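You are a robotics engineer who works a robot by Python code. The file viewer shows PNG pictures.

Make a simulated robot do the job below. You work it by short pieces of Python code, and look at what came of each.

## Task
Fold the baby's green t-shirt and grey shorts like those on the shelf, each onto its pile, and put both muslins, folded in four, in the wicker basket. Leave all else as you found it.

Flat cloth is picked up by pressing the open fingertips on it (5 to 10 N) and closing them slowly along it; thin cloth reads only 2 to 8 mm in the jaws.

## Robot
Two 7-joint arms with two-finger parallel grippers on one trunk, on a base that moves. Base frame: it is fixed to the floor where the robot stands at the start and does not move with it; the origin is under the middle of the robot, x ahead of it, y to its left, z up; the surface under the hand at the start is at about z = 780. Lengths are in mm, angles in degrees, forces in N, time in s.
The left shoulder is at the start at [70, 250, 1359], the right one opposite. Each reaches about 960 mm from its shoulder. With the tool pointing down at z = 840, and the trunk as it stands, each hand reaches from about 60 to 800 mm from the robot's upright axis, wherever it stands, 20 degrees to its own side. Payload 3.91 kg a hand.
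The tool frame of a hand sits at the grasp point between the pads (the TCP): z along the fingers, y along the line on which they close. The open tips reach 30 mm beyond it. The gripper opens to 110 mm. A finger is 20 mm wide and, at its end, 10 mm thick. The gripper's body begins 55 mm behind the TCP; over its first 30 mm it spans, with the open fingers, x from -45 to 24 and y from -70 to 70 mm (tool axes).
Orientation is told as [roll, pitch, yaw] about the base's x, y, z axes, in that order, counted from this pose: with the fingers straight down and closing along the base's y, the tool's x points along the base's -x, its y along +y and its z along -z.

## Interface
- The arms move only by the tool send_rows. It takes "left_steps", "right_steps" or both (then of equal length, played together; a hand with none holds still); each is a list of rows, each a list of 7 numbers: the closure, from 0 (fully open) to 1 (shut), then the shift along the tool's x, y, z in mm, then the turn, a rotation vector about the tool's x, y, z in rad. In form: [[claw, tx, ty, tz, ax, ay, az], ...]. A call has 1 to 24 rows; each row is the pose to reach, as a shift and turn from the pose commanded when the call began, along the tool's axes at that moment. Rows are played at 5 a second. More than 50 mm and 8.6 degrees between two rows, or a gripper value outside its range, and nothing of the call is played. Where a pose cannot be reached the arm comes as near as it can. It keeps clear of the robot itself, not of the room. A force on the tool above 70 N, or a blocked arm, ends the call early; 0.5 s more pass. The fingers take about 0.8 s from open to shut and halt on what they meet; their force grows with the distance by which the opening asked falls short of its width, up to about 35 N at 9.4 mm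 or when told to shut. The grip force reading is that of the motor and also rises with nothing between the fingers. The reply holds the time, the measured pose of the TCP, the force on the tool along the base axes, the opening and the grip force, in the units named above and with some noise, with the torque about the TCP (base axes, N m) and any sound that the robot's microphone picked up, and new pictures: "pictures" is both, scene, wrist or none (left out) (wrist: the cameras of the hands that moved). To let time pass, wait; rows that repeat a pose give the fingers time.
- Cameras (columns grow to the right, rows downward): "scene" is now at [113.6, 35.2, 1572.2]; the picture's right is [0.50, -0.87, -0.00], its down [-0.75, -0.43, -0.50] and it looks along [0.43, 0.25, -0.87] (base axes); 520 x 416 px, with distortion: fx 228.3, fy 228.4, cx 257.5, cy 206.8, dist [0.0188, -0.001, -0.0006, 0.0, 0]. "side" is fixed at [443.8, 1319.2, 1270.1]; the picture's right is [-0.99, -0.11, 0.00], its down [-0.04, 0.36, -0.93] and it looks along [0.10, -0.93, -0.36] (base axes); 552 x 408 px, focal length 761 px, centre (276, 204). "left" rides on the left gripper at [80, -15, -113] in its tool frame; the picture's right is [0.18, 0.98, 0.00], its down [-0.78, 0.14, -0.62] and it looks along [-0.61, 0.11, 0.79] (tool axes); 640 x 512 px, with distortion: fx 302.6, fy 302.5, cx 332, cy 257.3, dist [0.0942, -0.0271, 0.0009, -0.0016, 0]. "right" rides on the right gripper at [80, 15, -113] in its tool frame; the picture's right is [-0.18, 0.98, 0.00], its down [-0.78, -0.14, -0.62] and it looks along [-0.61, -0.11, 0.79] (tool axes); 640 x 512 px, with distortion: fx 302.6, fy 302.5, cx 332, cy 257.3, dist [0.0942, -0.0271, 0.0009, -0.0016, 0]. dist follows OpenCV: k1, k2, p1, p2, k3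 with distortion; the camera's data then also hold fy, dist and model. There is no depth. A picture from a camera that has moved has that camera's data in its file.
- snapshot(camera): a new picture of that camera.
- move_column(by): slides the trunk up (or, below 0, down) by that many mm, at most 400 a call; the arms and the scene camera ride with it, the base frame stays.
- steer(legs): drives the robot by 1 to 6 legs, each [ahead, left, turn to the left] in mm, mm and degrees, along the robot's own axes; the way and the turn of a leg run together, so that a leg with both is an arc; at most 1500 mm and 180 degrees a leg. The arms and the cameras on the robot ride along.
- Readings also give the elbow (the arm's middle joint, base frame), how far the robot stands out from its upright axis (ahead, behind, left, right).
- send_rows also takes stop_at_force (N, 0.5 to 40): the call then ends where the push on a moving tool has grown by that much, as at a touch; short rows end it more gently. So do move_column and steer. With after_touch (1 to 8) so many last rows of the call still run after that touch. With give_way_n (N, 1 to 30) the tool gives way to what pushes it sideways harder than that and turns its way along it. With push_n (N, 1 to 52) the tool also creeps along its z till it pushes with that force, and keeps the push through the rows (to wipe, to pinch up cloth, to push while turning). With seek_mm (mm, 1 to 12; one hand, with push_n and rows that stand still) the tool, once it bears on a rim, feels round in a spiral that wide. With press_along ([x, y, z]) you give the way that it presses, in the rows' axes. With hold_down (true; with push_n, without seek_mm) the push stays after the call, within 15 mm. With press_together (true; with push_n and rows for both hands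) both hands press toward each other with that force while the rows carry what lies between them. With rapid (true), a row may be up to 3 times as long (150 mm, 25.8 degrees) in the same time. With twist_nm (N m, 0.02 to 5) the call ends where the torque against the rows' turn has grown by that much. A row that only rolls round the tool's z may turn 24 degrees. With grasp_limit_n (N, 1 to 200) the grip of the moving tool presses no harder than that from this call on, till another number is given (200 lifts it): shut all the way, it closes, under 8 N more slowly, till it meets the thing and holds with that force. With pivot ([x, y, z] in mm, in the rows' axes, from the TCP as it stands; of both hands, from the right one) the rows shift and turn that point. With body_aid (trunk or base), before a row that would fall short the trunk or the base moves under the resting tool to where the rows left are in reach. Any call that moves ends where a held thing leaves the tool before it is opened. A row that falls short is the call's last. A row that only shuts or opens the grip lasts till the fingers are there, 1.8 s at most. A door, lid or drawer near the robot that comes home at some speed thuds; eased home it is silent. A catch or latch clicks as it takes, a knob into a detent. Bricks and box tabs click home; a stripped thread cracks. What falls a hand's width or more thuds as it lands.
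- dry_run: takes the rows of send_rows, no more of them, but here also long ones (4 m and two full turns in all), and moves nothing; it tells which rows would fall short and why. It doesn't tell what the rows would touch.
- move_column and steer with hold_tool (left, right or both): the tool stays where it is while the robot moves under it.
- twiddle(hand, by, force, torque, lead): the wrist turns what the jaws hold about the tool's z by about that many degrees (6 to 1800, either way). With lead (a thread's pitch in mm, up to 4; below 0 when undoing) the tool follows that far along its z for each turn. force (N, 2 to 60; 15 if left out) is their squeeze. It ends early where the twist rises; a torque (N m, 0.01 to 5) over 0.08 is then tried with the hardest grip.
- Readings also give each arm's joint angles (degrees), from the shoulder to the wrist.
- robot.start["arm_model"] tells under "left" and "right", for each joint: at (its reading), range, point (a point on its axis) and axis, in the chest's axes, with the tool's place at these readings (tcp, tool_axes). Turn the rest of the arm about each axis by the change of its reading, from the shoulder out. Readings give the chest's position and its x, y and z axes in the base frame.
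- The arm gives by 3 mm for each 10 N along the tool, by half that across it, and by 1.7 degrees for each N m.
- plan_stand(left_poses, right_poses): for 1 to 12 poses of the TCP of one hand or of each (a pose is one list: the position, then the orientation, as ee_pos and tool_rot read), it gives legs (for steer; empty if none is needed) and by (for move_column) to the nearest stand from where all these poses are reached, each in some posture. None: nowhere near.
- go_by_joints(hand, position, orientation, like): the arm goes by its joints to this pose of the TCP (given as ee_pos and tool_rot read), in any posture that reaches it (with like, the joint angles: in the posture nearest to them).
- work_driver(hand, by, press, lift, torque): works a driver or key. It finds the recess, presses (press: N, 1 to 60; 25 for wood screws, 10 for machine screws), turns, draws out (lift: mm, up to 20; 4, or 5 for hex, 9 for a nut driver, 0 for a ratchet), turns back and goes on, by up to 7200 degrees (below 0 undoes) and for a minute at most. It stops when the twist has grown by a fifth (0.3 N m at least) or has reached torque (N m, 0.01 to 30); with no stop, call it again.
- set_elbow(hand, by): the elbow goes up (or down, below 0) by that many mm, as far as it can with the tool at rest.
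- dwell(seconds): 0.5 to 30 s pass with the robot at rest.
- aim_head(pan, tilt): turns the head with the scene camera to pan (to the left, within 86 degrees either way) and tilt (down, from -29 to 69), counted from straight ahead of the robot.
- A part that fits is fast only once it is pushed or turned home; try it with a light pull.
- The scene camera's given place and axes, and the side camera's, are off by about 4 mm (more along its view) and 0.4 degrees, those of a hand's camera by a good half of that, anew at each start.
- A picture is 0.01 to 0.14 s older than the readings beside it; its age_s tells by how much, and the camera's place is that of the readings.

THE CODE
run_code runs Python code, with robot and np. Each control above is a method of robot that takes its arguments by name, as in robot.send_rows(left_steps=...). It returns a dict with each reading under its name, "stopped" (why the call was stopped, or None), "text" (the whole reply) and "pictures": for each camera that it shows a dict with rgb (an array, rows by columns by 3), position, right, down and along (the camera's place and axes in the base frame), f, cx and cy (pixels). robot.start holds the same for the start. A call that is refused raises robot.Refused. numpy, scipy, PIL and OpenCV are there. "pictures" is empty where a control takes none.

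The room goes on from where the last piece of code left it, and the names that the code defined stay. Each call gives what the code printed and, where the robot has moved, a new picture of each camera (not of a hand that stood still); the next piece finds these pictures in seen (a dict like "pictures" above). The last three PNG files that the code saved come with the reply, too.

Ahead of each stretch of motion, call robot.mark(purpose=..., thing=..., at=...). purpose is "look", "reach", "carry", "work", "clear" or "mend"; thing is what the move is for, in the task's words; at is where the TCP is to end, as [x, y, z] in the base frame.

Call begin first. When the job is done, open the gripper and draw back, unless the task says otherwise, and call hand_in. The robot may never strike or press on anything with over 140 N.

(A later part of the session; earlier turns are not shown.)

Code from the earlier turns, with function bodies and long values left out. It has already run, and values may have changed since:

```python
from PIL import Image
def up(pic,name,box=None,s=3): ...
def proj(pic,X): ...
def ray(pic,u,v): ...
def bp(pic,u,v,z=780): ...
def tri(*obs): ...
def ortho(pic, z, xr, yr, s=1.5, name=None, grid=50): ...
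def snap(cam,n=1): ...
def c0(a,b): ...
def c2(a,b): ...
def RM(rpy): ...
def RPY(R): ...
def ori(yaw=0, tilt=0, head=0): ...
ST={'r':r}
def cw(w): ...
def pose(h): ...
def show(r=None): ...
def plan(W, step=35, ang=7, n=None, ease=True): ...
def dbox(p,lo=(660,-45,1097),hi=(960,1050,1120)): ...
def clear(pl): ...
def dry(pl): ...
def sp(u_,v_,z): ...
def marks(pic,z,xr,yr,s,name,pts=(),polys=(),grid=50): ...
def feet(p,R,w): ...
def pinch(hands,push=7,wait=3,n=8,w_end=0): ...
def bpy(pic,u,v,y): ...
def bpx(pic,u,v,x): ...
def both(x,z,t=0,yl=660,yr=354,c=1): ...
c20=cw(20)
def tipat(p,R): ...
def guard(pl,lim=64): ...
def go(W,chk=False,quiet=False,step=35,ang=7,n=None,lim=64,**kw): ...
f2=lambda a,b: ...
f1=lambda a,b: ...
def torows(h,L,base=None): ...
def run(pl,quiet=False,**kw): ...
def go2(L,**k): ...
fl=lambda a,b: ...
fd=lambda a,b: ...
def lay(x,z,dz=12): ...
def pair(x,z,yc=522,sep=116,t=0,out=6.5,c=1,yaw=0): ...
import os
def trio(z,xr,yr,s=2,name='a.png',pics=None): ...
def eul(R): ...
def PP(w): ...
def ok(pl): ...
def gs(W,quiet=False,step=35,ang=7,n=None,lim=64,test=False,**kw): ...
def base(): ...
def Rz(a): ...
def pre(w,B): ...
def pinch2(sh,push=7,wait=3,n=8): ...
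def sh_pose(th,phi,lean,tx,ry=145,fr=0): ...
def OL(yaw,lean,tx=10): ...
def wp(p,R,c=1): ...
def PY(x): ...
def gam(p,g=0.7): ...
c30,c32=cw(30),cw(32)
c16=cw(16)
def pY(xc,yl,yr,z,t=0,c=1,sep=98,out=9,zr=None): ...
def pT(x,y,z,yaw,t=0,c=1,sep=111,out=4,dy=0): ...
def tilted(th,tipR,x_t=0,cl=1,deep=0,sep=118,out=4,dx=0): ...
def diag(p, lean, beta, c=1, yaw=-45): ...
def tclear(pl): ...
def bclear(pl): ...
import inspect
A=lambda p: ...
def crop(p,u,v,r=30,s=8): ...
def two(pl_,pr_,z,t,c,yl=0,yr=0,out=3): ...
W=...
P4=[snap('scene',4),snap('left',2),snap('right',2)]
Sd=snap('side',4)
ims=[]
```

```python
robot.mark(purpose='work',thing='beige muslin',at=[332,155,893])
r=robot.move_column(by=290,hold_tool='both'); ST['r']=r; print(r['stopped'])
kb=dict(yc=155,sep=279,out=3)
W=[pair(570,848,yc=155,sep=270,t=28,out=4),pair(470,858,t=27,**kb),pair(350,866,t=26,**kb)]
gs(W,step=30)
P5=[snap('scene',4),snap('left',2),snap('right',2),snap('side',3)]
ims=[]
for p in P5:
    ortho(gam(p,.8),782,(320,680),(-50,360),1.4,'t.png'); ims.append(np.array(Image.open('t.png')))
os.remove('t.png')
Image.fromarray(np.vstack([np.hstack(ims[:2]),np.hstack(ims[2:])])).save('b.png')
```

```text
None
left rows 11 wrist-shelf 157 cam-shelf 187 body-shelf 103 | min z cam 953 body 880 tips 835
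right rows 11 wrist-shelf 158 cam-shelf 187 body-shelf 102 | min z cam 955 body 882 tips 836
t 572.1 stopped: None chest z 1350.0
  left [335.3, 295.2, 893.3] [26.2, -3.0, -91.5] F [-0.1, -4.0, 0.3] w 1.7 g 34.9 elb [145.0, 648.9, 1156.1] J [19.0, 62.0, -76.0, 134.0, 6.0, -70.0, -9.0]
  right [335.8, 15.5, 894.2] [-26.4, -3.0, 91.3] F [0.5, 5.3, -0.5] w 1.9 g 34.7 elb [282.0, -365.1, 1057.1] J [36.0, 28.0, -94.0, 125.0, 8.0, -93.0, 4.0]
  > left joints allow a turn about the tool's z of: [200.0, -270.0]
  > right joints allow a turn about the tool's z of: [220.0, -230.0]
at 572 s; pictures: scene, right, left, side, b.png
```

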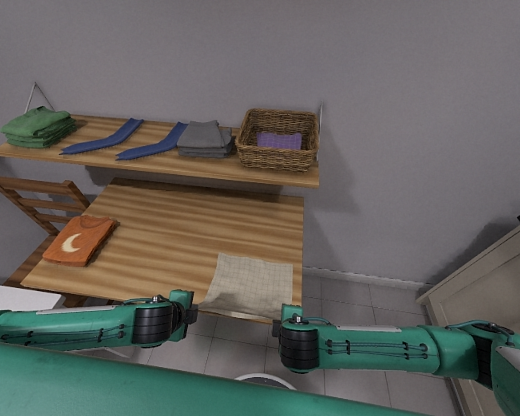

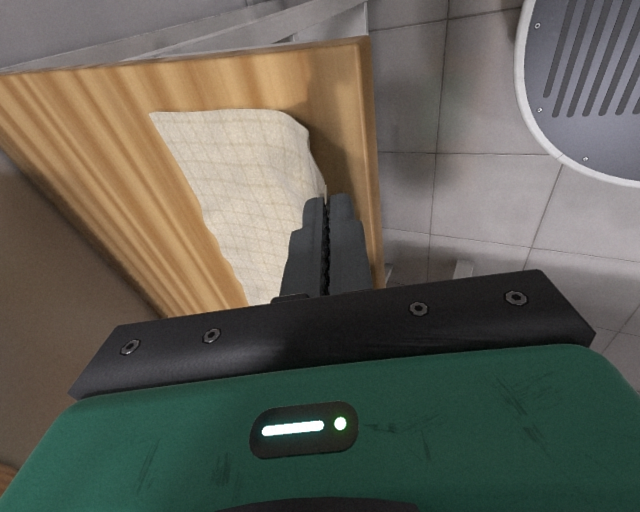

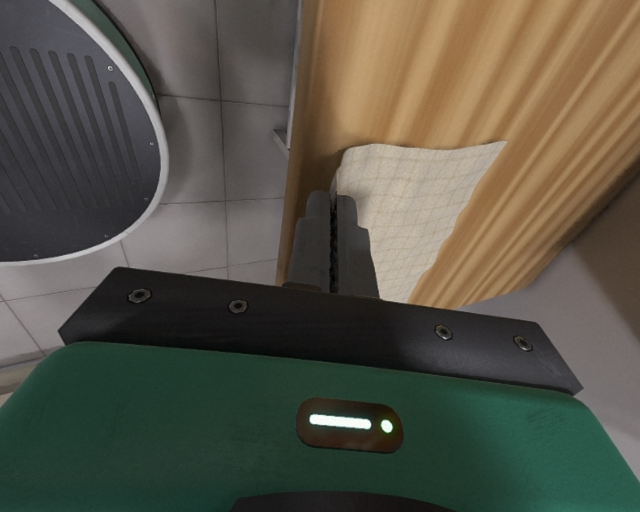

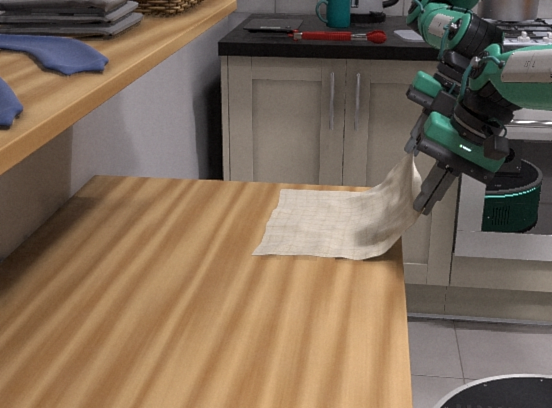

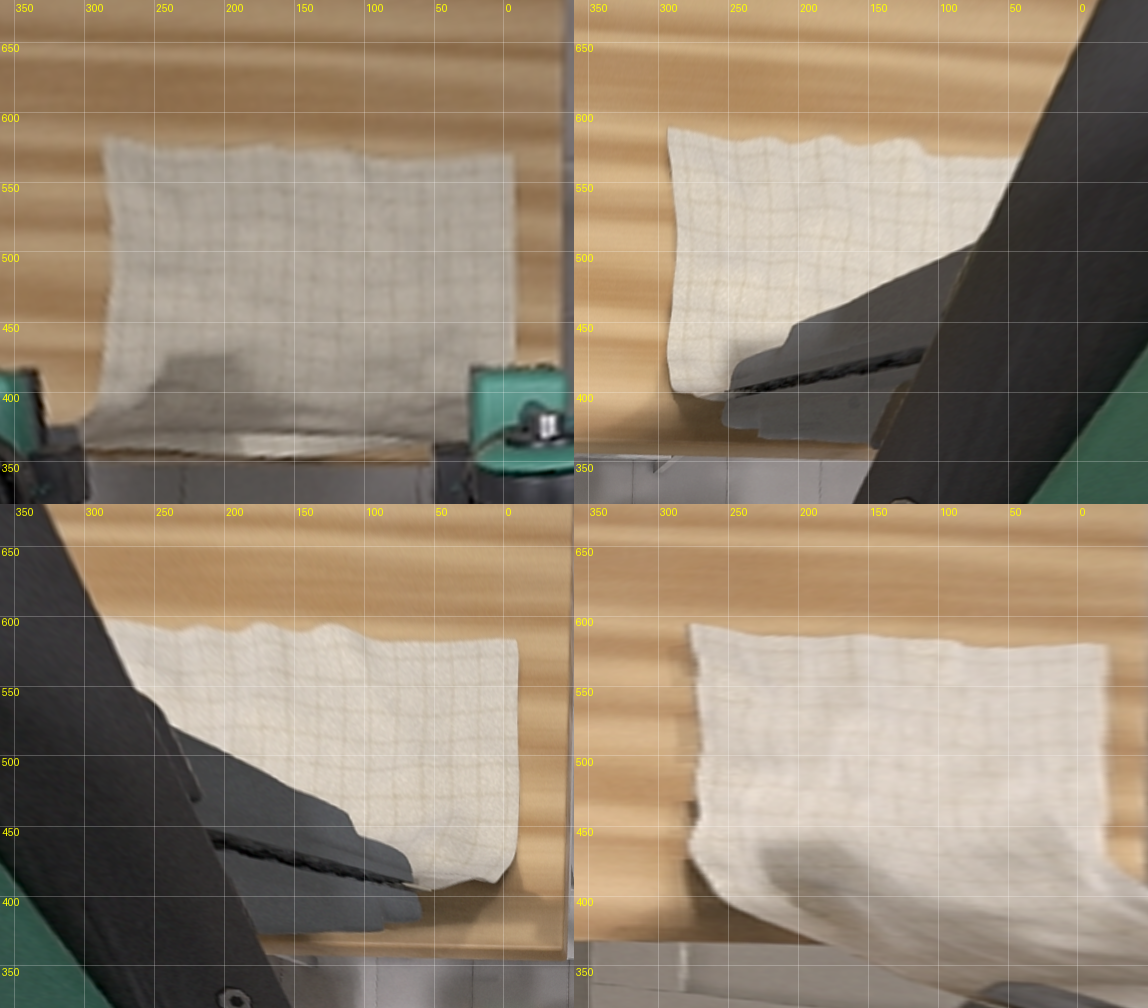

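```python
robot.mark(purpose='work',thing='beige muslin',at=[563,142,821])
kk=lambda yc,sep=273:dict(yc=yc,sep=sep,out=3)
W=[pair(373,888,t=12,**kk(151,274)),pair(430,898,t=-5,**kk(146)),pair(492,866,t=-22,**kk(143)),pair(534,818,t=-33,**kk(142)),pair(546,796,t=-35,**kk(142))]
pl=gs(W,step=25,test=True); print(tclear(pl))
run(pl)
P6=[snap('scene',4),snap('left',2),snap('right',2),snap('side',3)]
ims=[]
for p in P6:
    ortho(gam(p,.8),783,(380,660),(-50,340),1.5,'t.png'); ims.append(np.array(Image.open('t.png')))
os.remove('t.png')
Image.fromarray(np.vstack([np.hstack(ims[:2]),np.hstack(ims[2:])])).save('b.png')
```

```text
left rows 13 wrist-shelf 73 cam-shelf 155 body-shelf 120 | min z cam 918 body 824 tips 790
right rows 13 wrist-shelf 73 cam-shelf 159 body-shelf 120 | min z cam 918 body 824 tips 790
ok
{'left': np.float64(8.8), 'right': np.float64(8.8)}
t 575.3 stopped: None chest z 1350.0
  left [564.4, 282.1, 819.9] [-34.8, -2.4, -88.1] F [0.3, -3.8, 0.1] w 1.7 g 35.4 elb [360.0, 448.0, 1111.8] J [49.0, 24.0, -70.0, 54.0, 78.0, -100.0, -61.0]
  right [563.7, 3.5, 818.8] [35.3, -2.5, 88.3] F [1.0, 3.4, 0.4] w 2.1 g 35.4 elb [387.0, -209.8, 1105.8] J [51.0, 5.0, -72.0, 44.0, 77.0, -98.0, -53.0]
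  > left joints allow a turn about the tool's z of: [110.0, -240.0]
  > right joints allow a turn about the tool's z of: [230.0, -110.0]
at 575 s; pictures: scene, right, left, side, b.png
```

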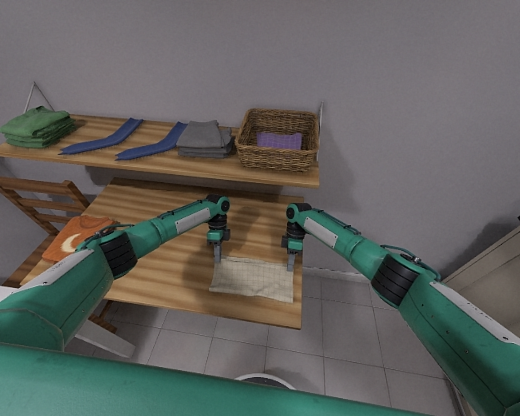

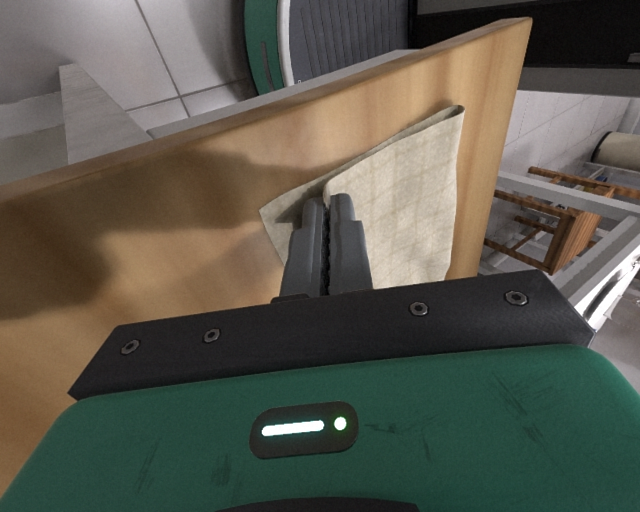

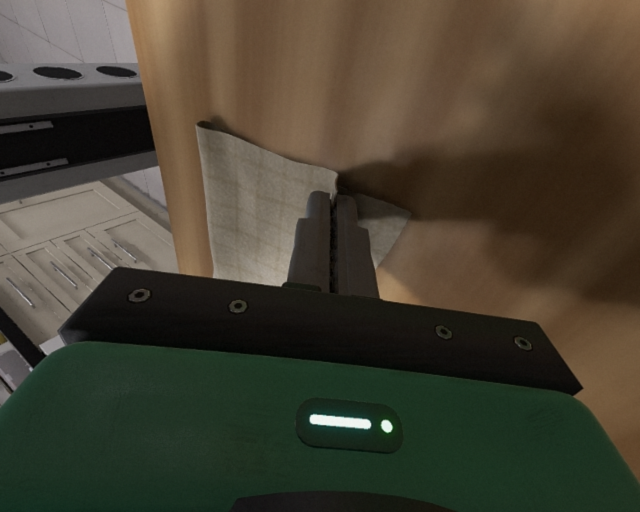

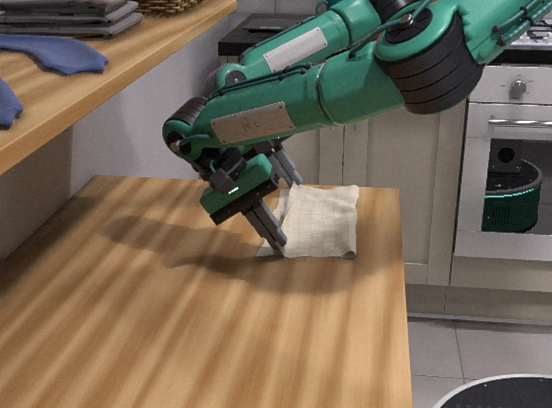

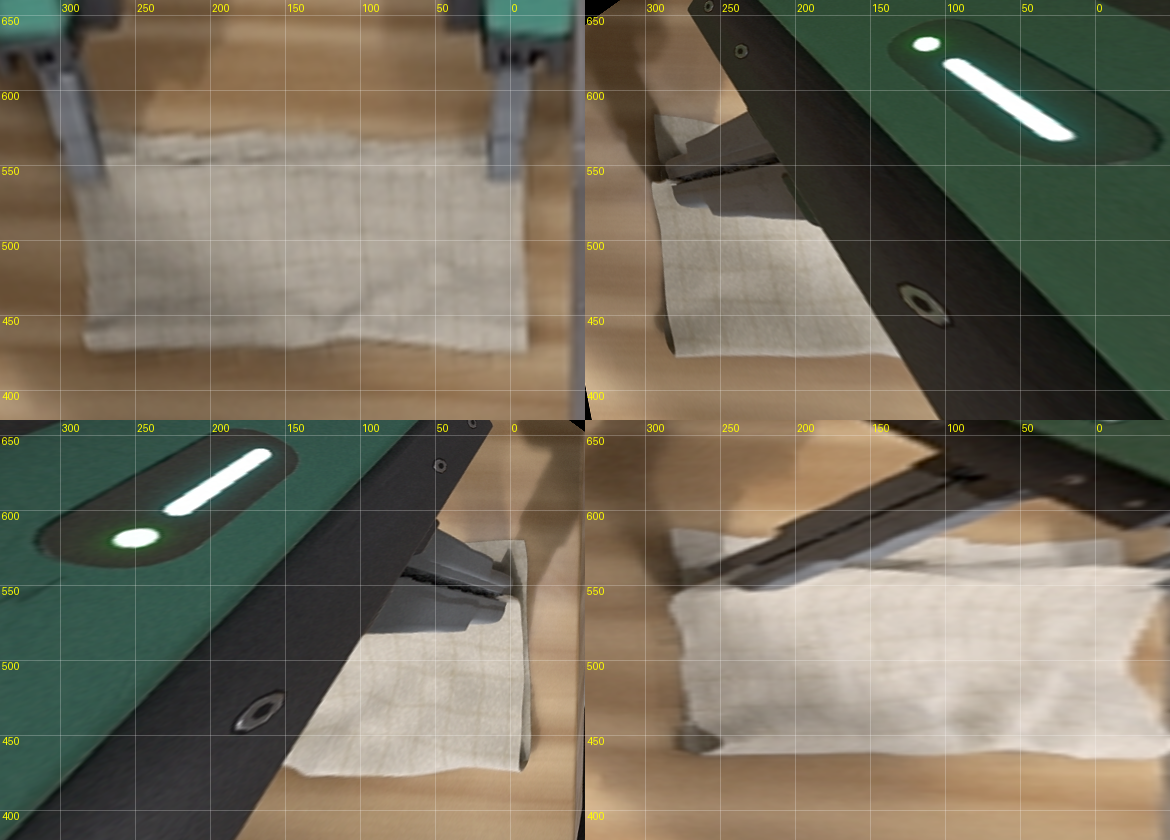

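```python
robot.mark(purpose='clear',thing='beige muslin',at=[580,142,870])
k3=dict(yc=142,sep=270,out=3)
w0=pair(546,796,t=-35,c=c16,**k3)
run(plan({'left':[w0[0]],'right':[w0[1]]},n=3),quiet=True)
W=[pair(560,797,t=-33,c=c16,**k3),pair(575,802,t=-28,c=c16,**k3),pair(578,845,t=-12,c=c30,yc=142,sep=255,out=4)]
pl=gs(W,step=16,test=True); print(tclear(pl))
run(pl)
P7=[snap('scene',4),snap('left',2),snap('right',2),snap('side',3)]
ims=[]
for p in P7:
    ortho(gam(p,.8),783,(380,660),(-50,340),1.5,'t.png'); ims.append(np.array(Image.open('t.png')))
os.remove('t.png')
Image.fromarray(np.vstack([np.hstack(ims[:2]),np.hstack(ims[2:])])).save('b.png')
```

```text
left rows 6 wrist-shelf 52 cam-shelf 134 body-shelf 117 | min z cam 919 body 826 tips 786
right rows 6 wrist-shelf 52 cam-shelf 137 body-shelf 117 | min z cam 919 body 826 tips 785
Traceback (most recent call last):
  File "code161", line 6, in <module>
    pl=gs(W,step=16,test=True); print(tclear(pl))
  File "code80", line 11, in gs
    pl=plan(W,step=step,ang=ang,n=n); clear(pl); guard(pl,lim)
                                                 ~~~~~^^^^^^^^
  File "code33", line 9, in guard
    assert w>=lim and cm>35 and b>12,(h,w,cm,b)
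           ^^^^^^^^^^^^^^^^^^^^^^^^^
AssertionError: ('left', np.float64(52.12001985259319), np.float64(133.52129289535696), np.float64(114.20707463306707))
at 576 s; pictures: scene, right, left, side
```

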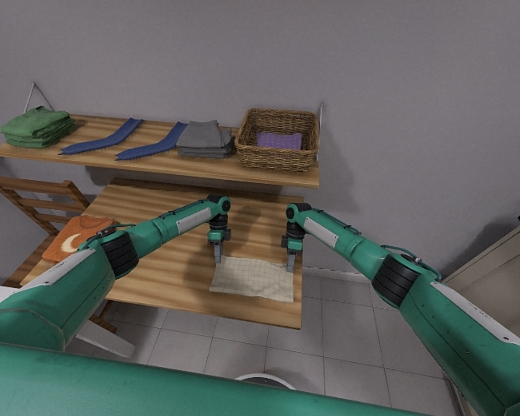

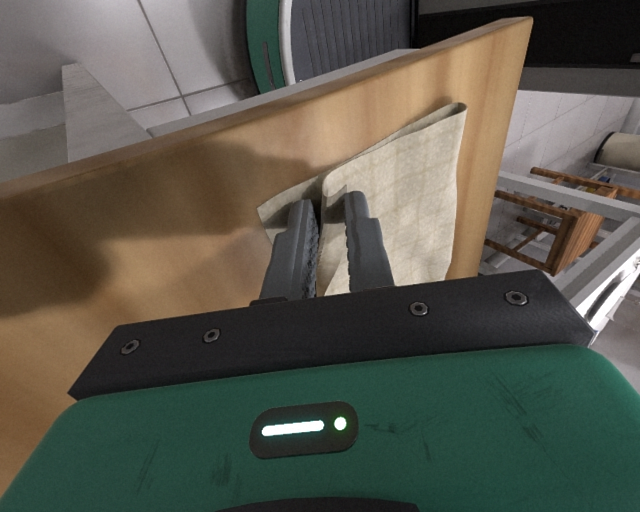

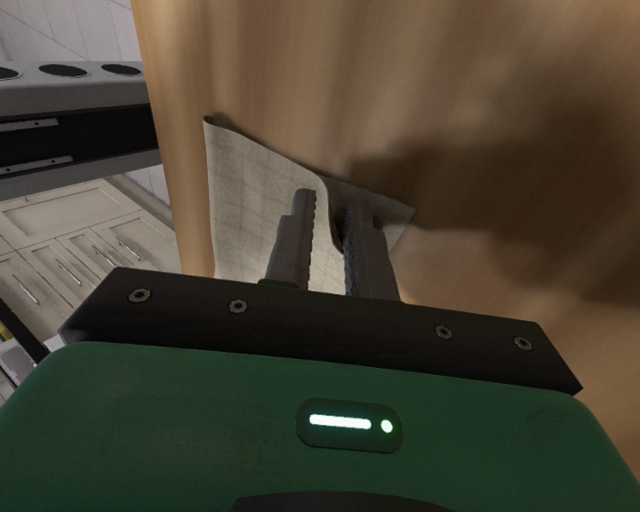

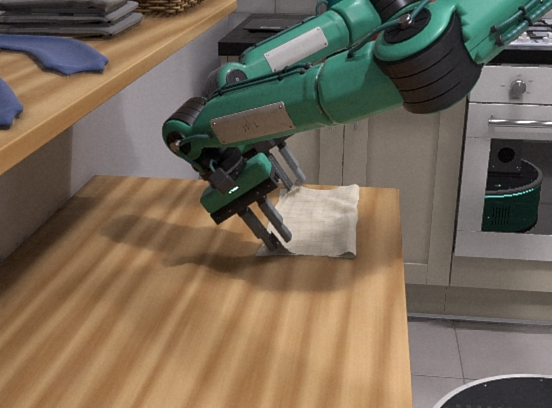

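```python
W=[pair(560,797,t=-31,c=c16,**k3),pair(574,800,t=-21,c=c16,**k3),pair(576,816,t=-7,c=c20,yc=142,sep=266,out=3),pair(560,850,t=3,c=c30,yc=142,sep=250,out=4)]
pl=gs(W,step=16,test=True); print(tclear(pl))
run(pl)
P7=[snap('scene',4),snap('left',2),snap('right',2),snap('side',3)]
def quad(P,z,xr,yr,s,name='b.png',g=.8):
    ims=[]
    for p in P:
        ortho(gam(p,g),z,xr,yr,s,'t.png'); ims.append(np.array(Image.open('t.png')))
    os.remove('t.png')
    Image.fromarray(np.vstack([np.hstack(ims[:2]),np.hstack(ims[2:])])).save(name)
quad(P7,783,(380,660),(-50,340),1.6)
```

```text
left rows 8 wrist-shelf 83 cam-shelf 162 body-shelf 98 | min z cam 921 body 829 tips 786
right rows 8 wrist-shelf 83 cam-shelf 165 body-shelf 98 | min z cam 921 body 829 tips 786
ok
{'left': np.float64(5.4), 'right': np.float64(5.1)}
t 579.3 stopped: None chest z 1349.5
  left [557.8, 268.6, 880.4] [3.2, -3.7, -90.3] F [0.7, -0.4, 0.4] w 28.3 g 0.1 elb [300.1, 552.9, 1132.8] J [45.0, 41.0, -70.0, 95.0, 56.0, -77.0, -39.0]
  right [558.8, 14.0, 879.5] [-2.7, -3.8, 89.9] F [0.7, 0.8, 0.1] w 31.1 g 0.1 elb [366.1, -320.0, 1110.9] J [50.0, 21.0, -77.0, 87.0, 53.0, -81.0, -26.0]
  > left joints allow a turn about the tool's z of: [140.0, -260.0]
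  > right joints allow a turn about the tool's z of: [240.0, -150.0]
at 579 s; pictures: scene, right, left, side, b.png
```

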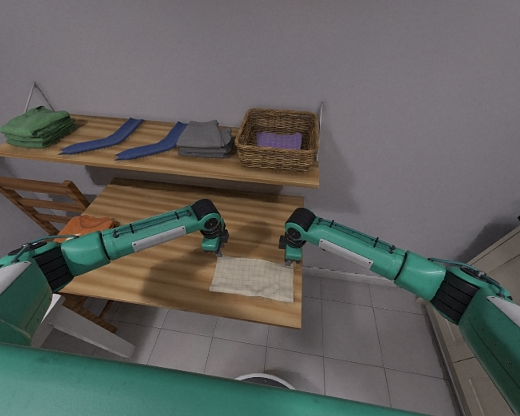

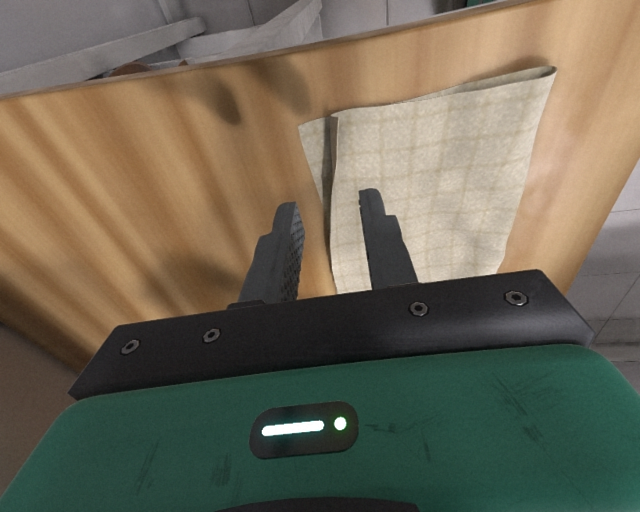

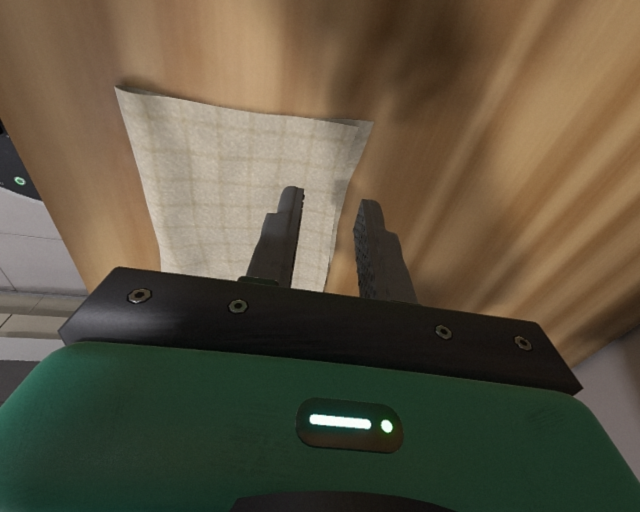

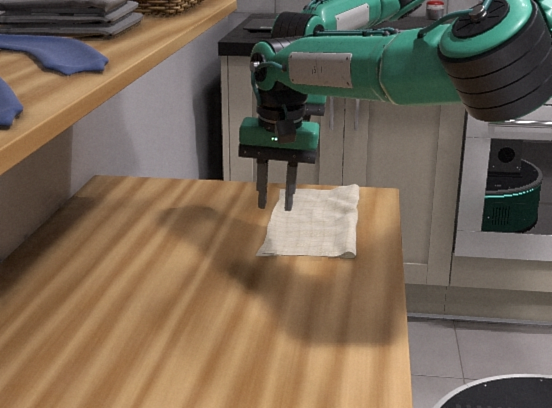

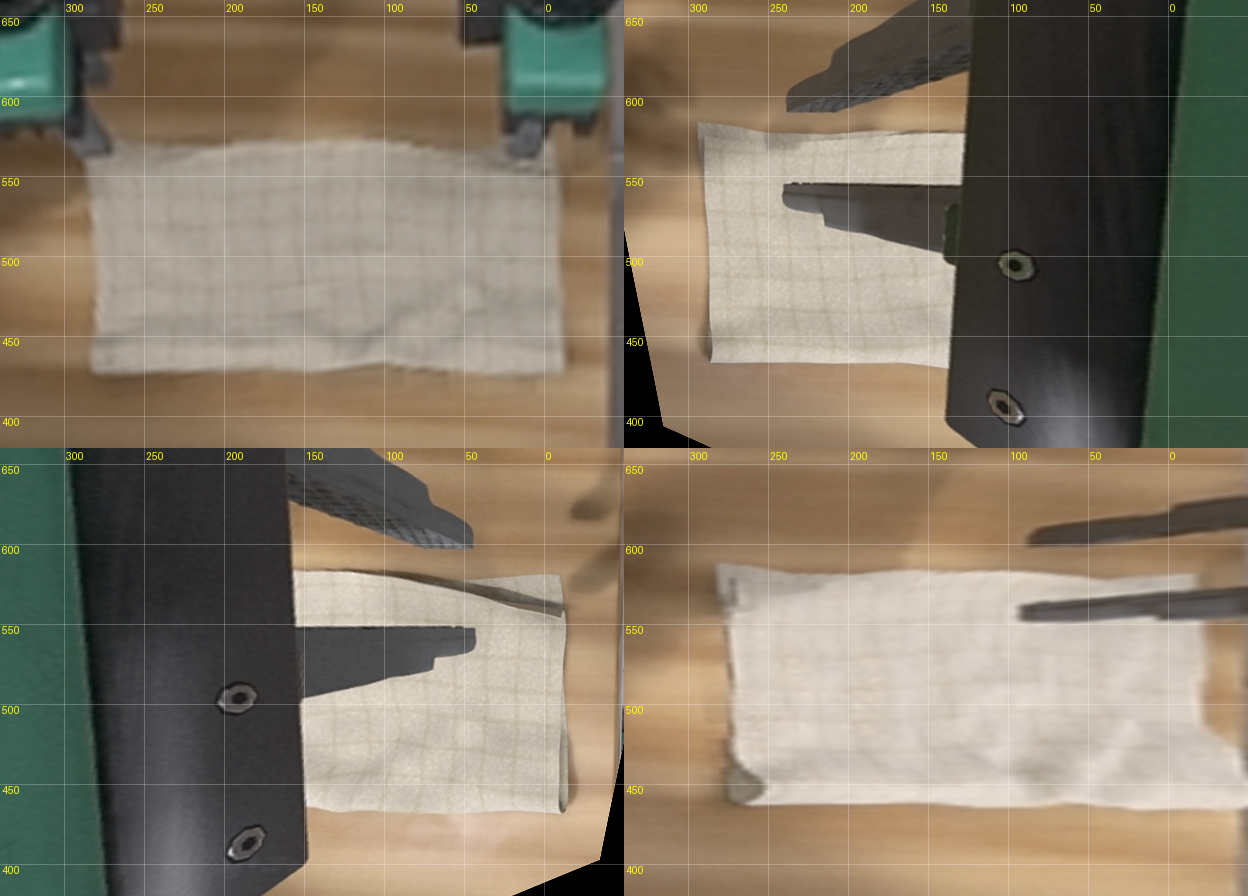

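```python
R_=snap('right',6); L_=snap('left',6); Sd=snap('side',8)
Image.fromarray(np.hstack([np.array(Image.fromarray(R_['rgb'][100:310,270:380]).resize((550,1050),Image.BICUBIC)),np.array(Image.fromarray(L_['rgb'][100:310,290:400]).resize((550,1050),Image.BICUBIC))])).save('a.png')
Image.fromarray(Sd['rgb'][175:270,245:370]).resize((1250,950),Image.BICUBIC).save('b.png')
```

```text
at 579 s; pictures: a.png, b.png
```

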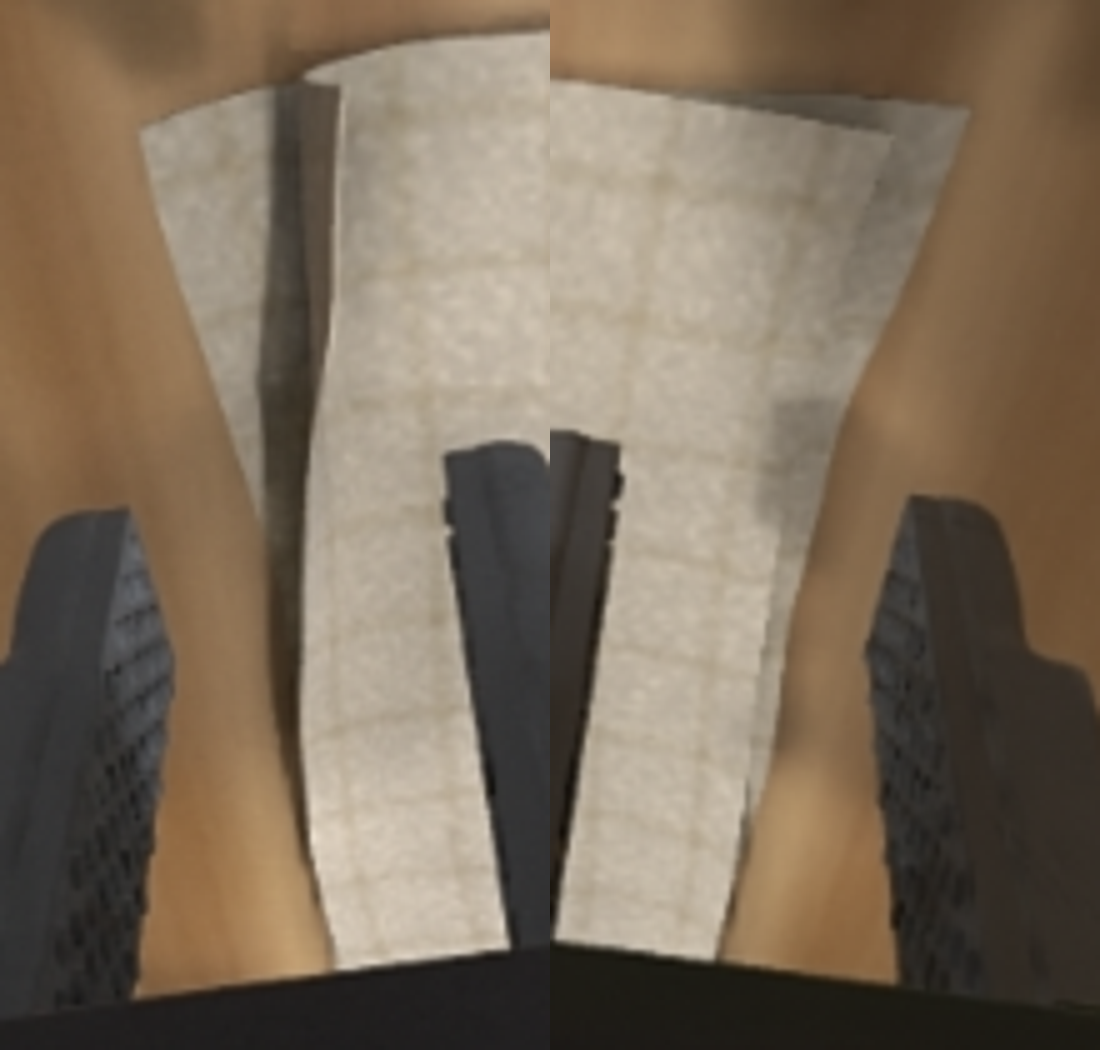

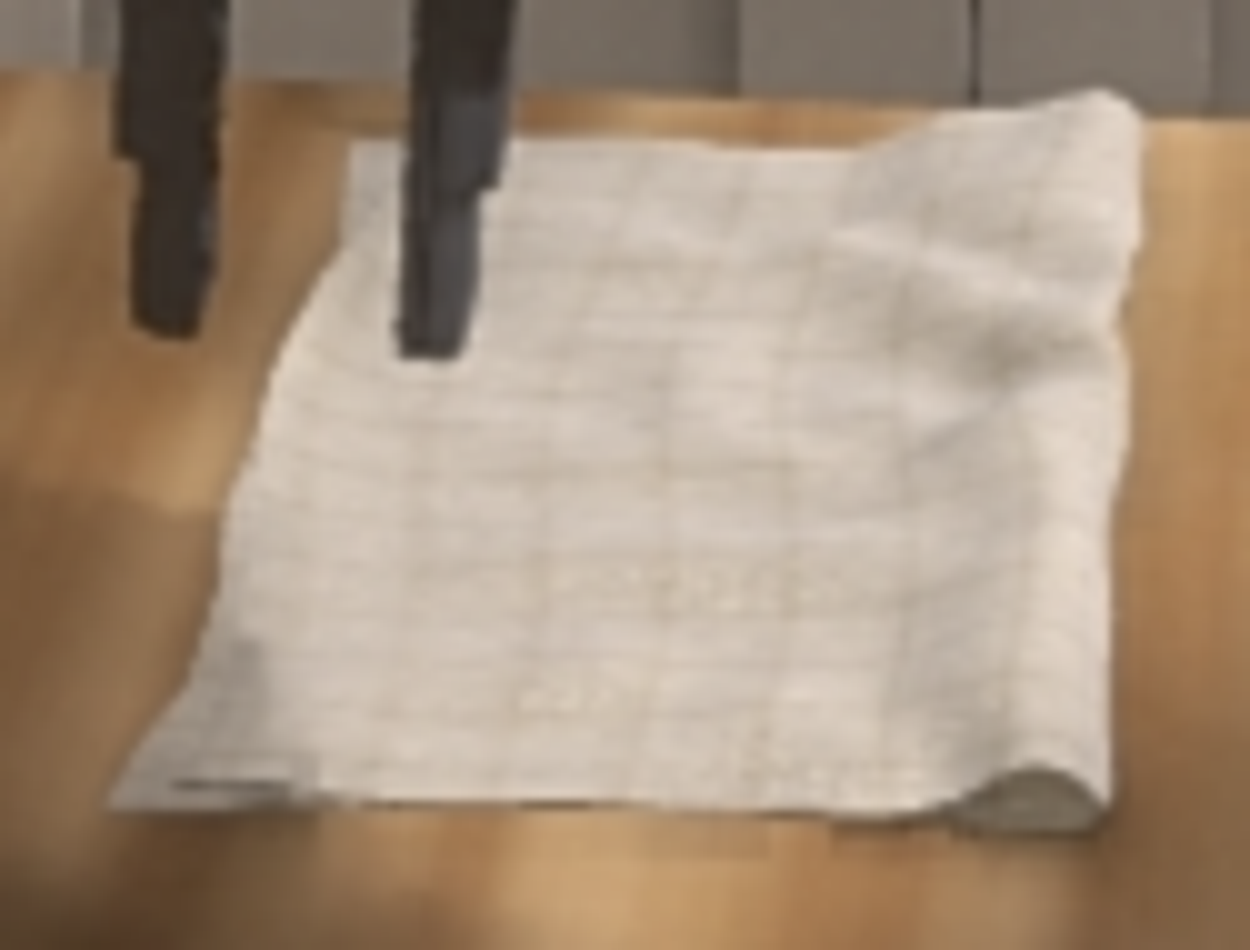

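```python
c52=cw(52)
def mid(xl,yl,xr,yr,z,ol,orr,c):
    return (pair(xl,z,yc=yl,sep=0,out=ol,c=c,yaw=-90)[0], pair(xr,z,yc=yr,sep=0,out=orr,c=c,yaw=-90)[1])
W=[pair(538,846,yc=140,sep=190,t=0,out=5,c=cw(42),yaw=-42),pair(517,828,yc=139,sep=142,t=0,out=4.5,c=c52,yaw=-80),mid(577,142.5,448,135.5,806,0,7,c52)]
pl=gs(W,test=True,ang=8); print(tclear(pl))
kw={h+'_steps':torows(h,L) for h,L in pl.items()}
print(robot.dry_run(**kw)['text'][:900])
```

```text
left rows 13 wrist-shelf 56 cam-shelf 116 body-shelf 95 | min z cam 949 body 891 tips 806
right rows 13 wrist-shelf 124 cam-shelf 178 body-shelf 102 | min z cam 938 body 887 tips 805
Traceback (most recent call last):
  File "code164", line 5, in <module>
    pl=gs(W,test=True,ang=8); print(tclear(pl))
  File "code80", line 11, in gs
    pl=plan(W,step=step,ang=ang,n=n); clear(pl); guard(pl,lim)
                                                 ~~~~~^^^^^^^^
  File "code33", line 9, in guard
    assert w>=lim and cm>35 and b>12,(h,w,cm,b)
           ^^^^^^^^^^^^^^^^^^^^^^^^^
AssertionError: ('left', np.float64(55.72205163530027), np.float64(115.7375112703635), np.float64(95.30414544422756))
at 579 s; pictures: none, as the robot has not moved
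```

```python
W=[pair(520,830,yc=140,sep=185,t=2,out=4,c=cw(42),yaw=-42),pair(511,816,yc=139,sep=138,t=0,out=4,c=c52,yaw=-80),mid(577,142.5,448,135.5,806,0,7,c52)]
pl=gs(W,test=True,ang=8); print(tclear(pl))
kw={h+'_steps':torows(h,L) for h,L in pl.items()}
print(robot.dry_run(**kw)['text'][:900])
```

```text
left rows 13 wrist-shelf 87 cam-shelf 135 body-shelf 100 | min z cam 949 body 891 tips 806
right rows 13 wrist-shelf 128 cam-shelf 182 body-shelf 105 | min z cam 938 body 887 tips 805
ok
{'left': np.float64(25.0), 'right': np.float64(23.8)}
every row is in reach
at 579 s; pictures: scene, side
```

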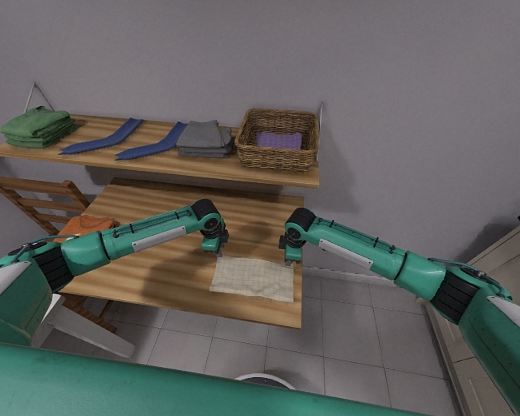

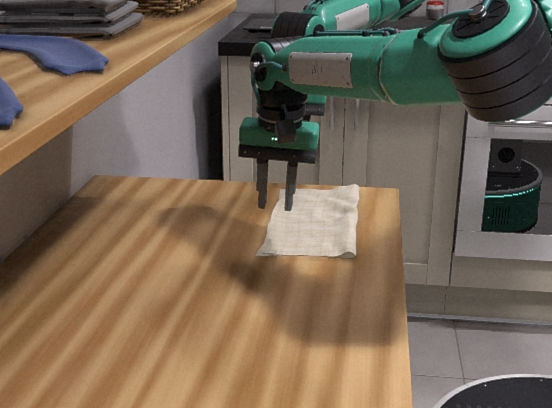

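```python
robot.mark(purpose='reach',thing='beige muslin',at=[512,139,836])
run(pl)
P8=[snap('scene',3),snap('left',4),snap('right',4)]
ims=[]
for h,p in zip(('left','right'),P8[1:]):
    marks(gam(p,.8),783,(400,620),(-30,310),2.4,'t.png',polys=feet(*pose(h),52)); ims.append(np.array(Image.open('t.png')))
os.remove('t.png'); Image.fromarray(np.vstack(ims)).save('b.png')
```

```text
t 582.5 stopped: None chest z 1349.4
  left [576.8, 142.1, 835.5] [-0.2, -0.1, -179.9] F [0.7, -0.3, 0.4] w 51.4 g 0.1 elb [383.1, 440.2, 1136.0] J [55.0, 22.0, -87.0, 79.0, 60.0, -75.0, -120.0]
  right [445.0, 135.8, 835.4] [0.0, -7.1, 0.2] F [0.6, 0.9, -0.3] w 52.9 g 0.1 elb [271.0, -204.0, 1003.1] J [29.0, 4.0, -68.0, 89.0, 22.0, -93.0, 67.0]
  > left joints allow a turn about the tool's z of: [50.0, -280.0]
  > right joints allow a turn about the tool's z of: [90.0, -280.0]
at 583 s; pictures: scene, right, left, side, b.png
```

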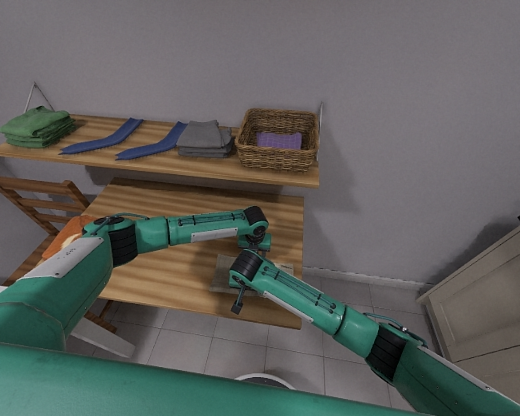

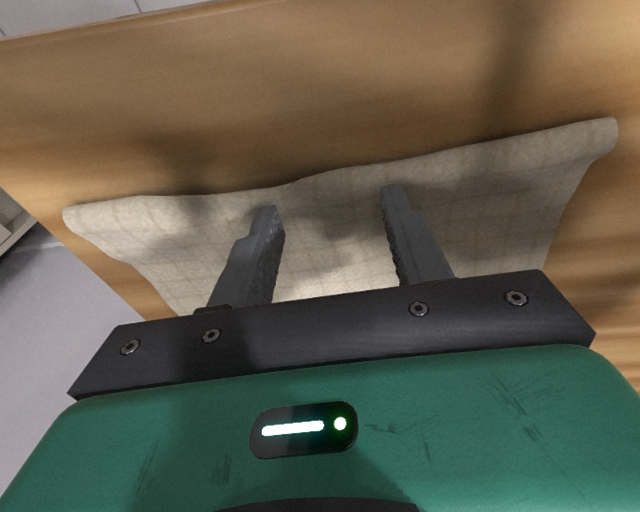

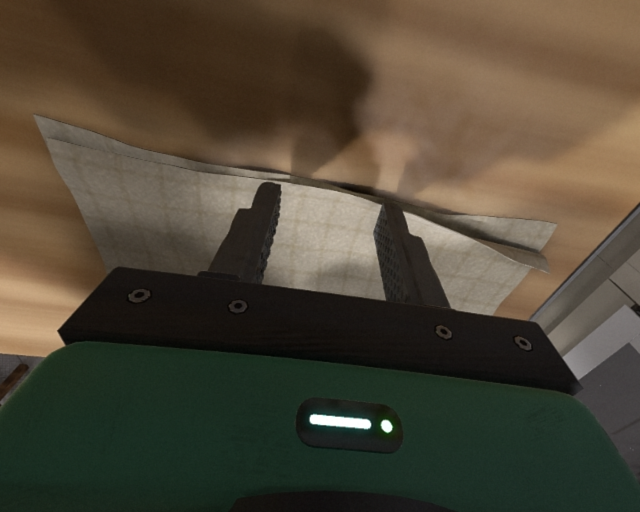

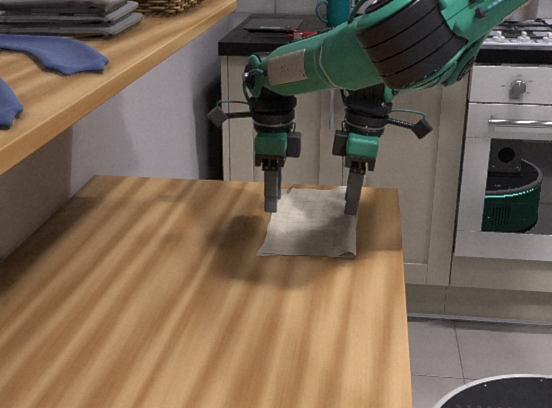

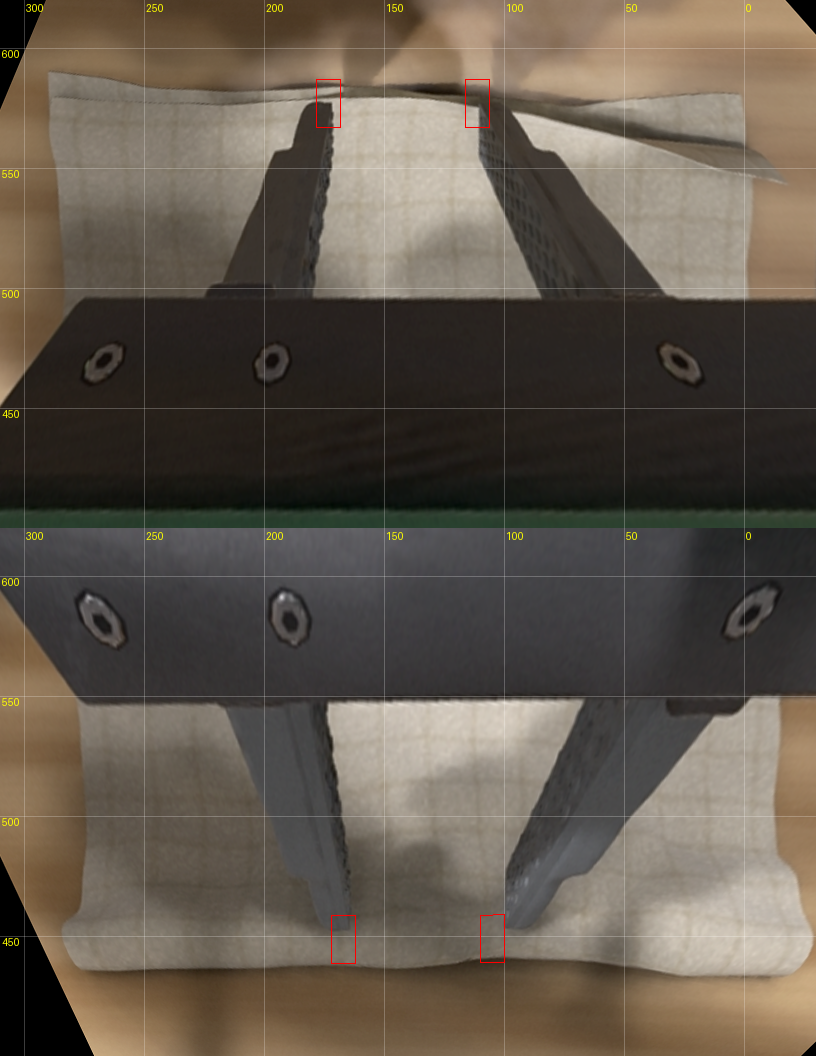

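```python
robot.mark(purpose='reach',thing='beige muslin',at=[509,138,812])
w=mid(579,144,449,131.5,788,0,7,c52)
run(plan({'left':[w[0]],'right':[w[1]]},n=3),quiet=True)
rows=[mid(x,144,449,131.5,786,0,7,c52) for x in (579,579,579,576,572,568)]
run({'left':[r[0] for r in rows],'right':[r[1] for r in rows]},push_n=5)
P9=[snap('scene',1),snap('left',4),snap('right',2)]
marks(gam(P9[1],.7),783,(530,610),(40,250),5,'a.png',polys=feet(*pose('left'),52))
Image.fromarray(A(P9[1])[130:290,180:480]).resize((1200,640),Image.BICUBIC).save('b.png')
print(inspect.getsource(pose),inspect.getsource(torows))
```

```text
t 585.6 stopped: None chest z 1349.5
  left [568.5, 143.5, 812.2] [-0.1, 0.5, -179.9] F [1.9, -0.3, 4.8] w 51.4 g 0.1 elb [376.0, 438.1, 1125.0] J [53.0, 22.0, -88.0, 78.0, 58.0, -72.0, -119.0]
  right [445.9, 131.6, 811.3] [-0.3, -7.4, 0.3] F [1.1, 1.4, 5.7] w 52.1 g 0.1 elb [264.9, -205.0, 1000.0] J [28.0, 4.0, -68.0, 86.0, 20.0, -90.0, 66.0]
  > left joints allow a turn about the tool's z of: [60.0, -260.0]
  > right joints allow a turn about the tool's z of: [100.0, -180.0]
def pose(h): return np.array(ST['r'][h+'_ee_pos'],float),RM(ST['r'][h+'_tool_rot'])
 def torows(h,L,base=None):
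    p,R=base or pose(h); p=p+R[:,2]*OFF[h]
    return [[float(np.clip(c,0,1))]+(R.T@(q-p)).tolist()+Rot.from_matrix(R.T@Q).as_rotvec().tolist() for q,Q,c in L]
at 586 s; pictures: scene, right, left, side, a.png, b.png
```

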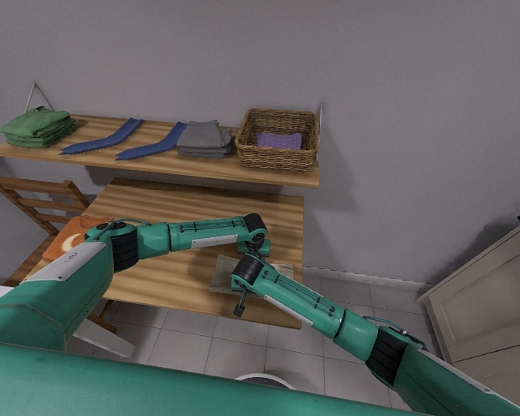

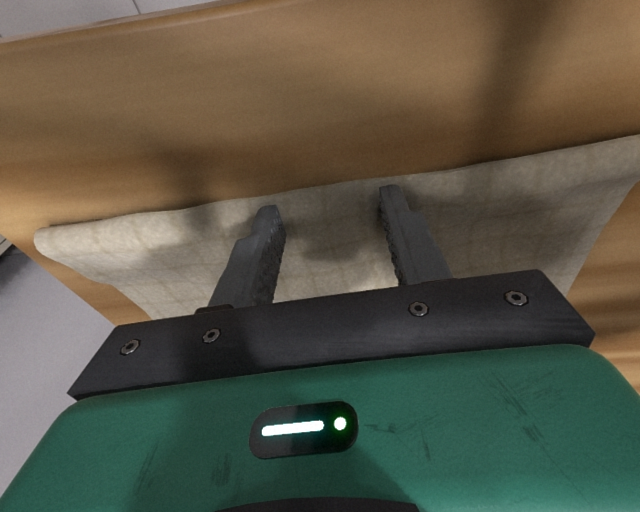

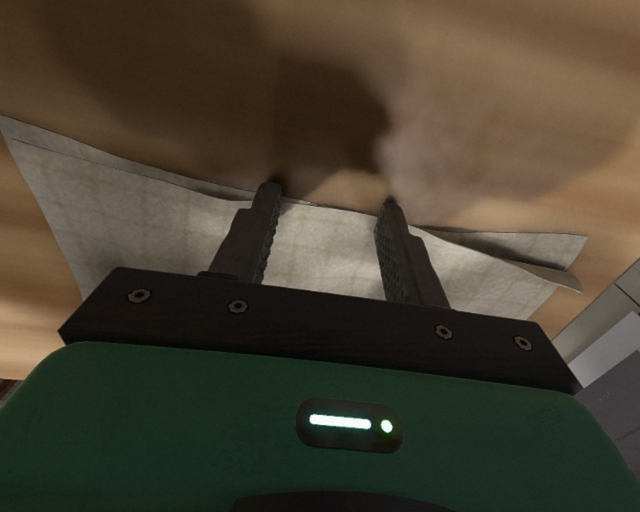

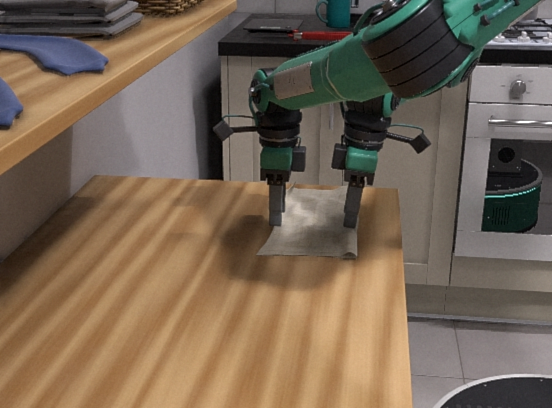

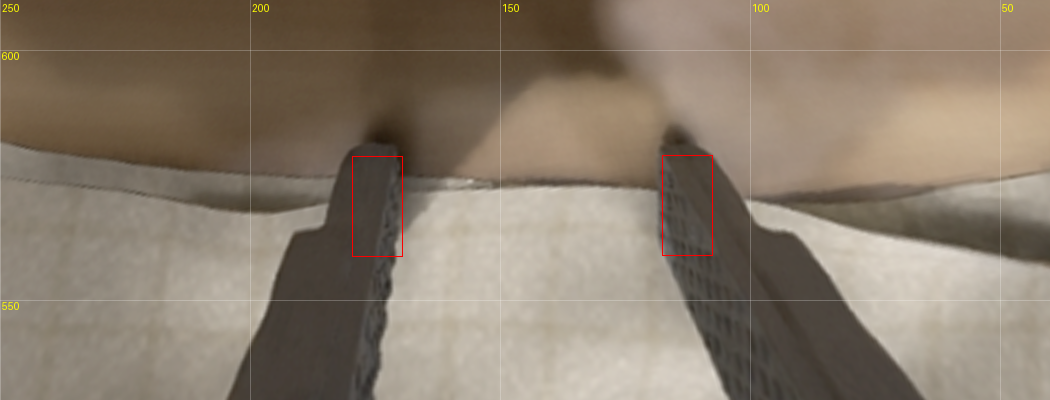

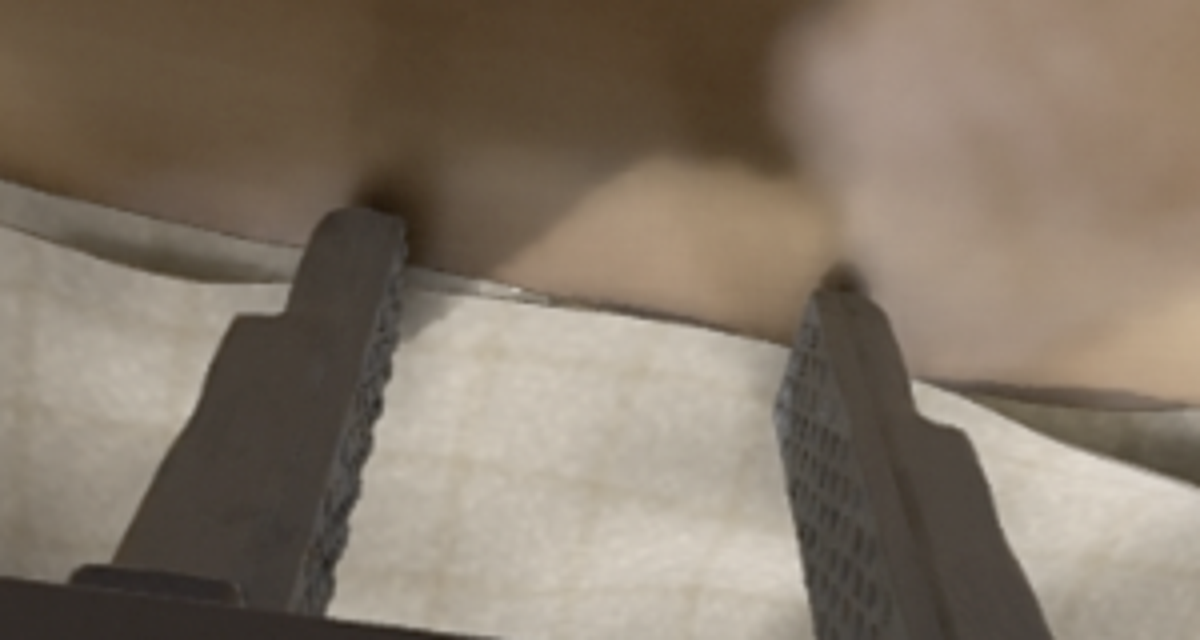

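```python
robot.mark(purpose='work',thing='beige muslin',at=[507,138,812])
pinch2({'left':(0,0,-3),'right':(0,0,-3)},push=7,wait=1,n=10)
P9=[snap('scene',1),snap('left',3),snap('right',3),snap('side',3)]
Image.fromarray(np.vstack([A(P9[1])[110:300,170:490],A(P9[2])[110:300,170:490]])).resize((960,1140),Image.BICUBIC).save('b.png')
Image.fromarray(P9[3]['rgb'][165:275,235:385]).resize((1050,770),Image.BICUBIC).save('a.png')
```

```text
t 601.9 stopped: None chest z 1349.3
  left [568.2, 143.2, 811.9] [0.0, -0.1, -179.9] F [0.3, -0.3, 7.1] w 2.5 g 35.1 elb [376.0, 437.4, 1125.0] J [53.0, 22.0, -87.0, 78.0, 58.0, -72.0, -120.0]
  right [445.7, 132.1, 811.3] [0.5, -7.4, 0.0] F [0.8, 1.9, 7.3] w 1.9 g 34.6 elb [261.9, -206.0, 998.1] J [28.0, 4.0, -68.0, 86.0, 20.0, -90.0, 66.0]
  > left joints allow a turn about the tool's z of: [60.0, -260.0]
  > right joints allow a turn about the tool's z of: [100.0, -180.0]
at 602 s; pictures: scene, right, left, side, b.png, a.png
```

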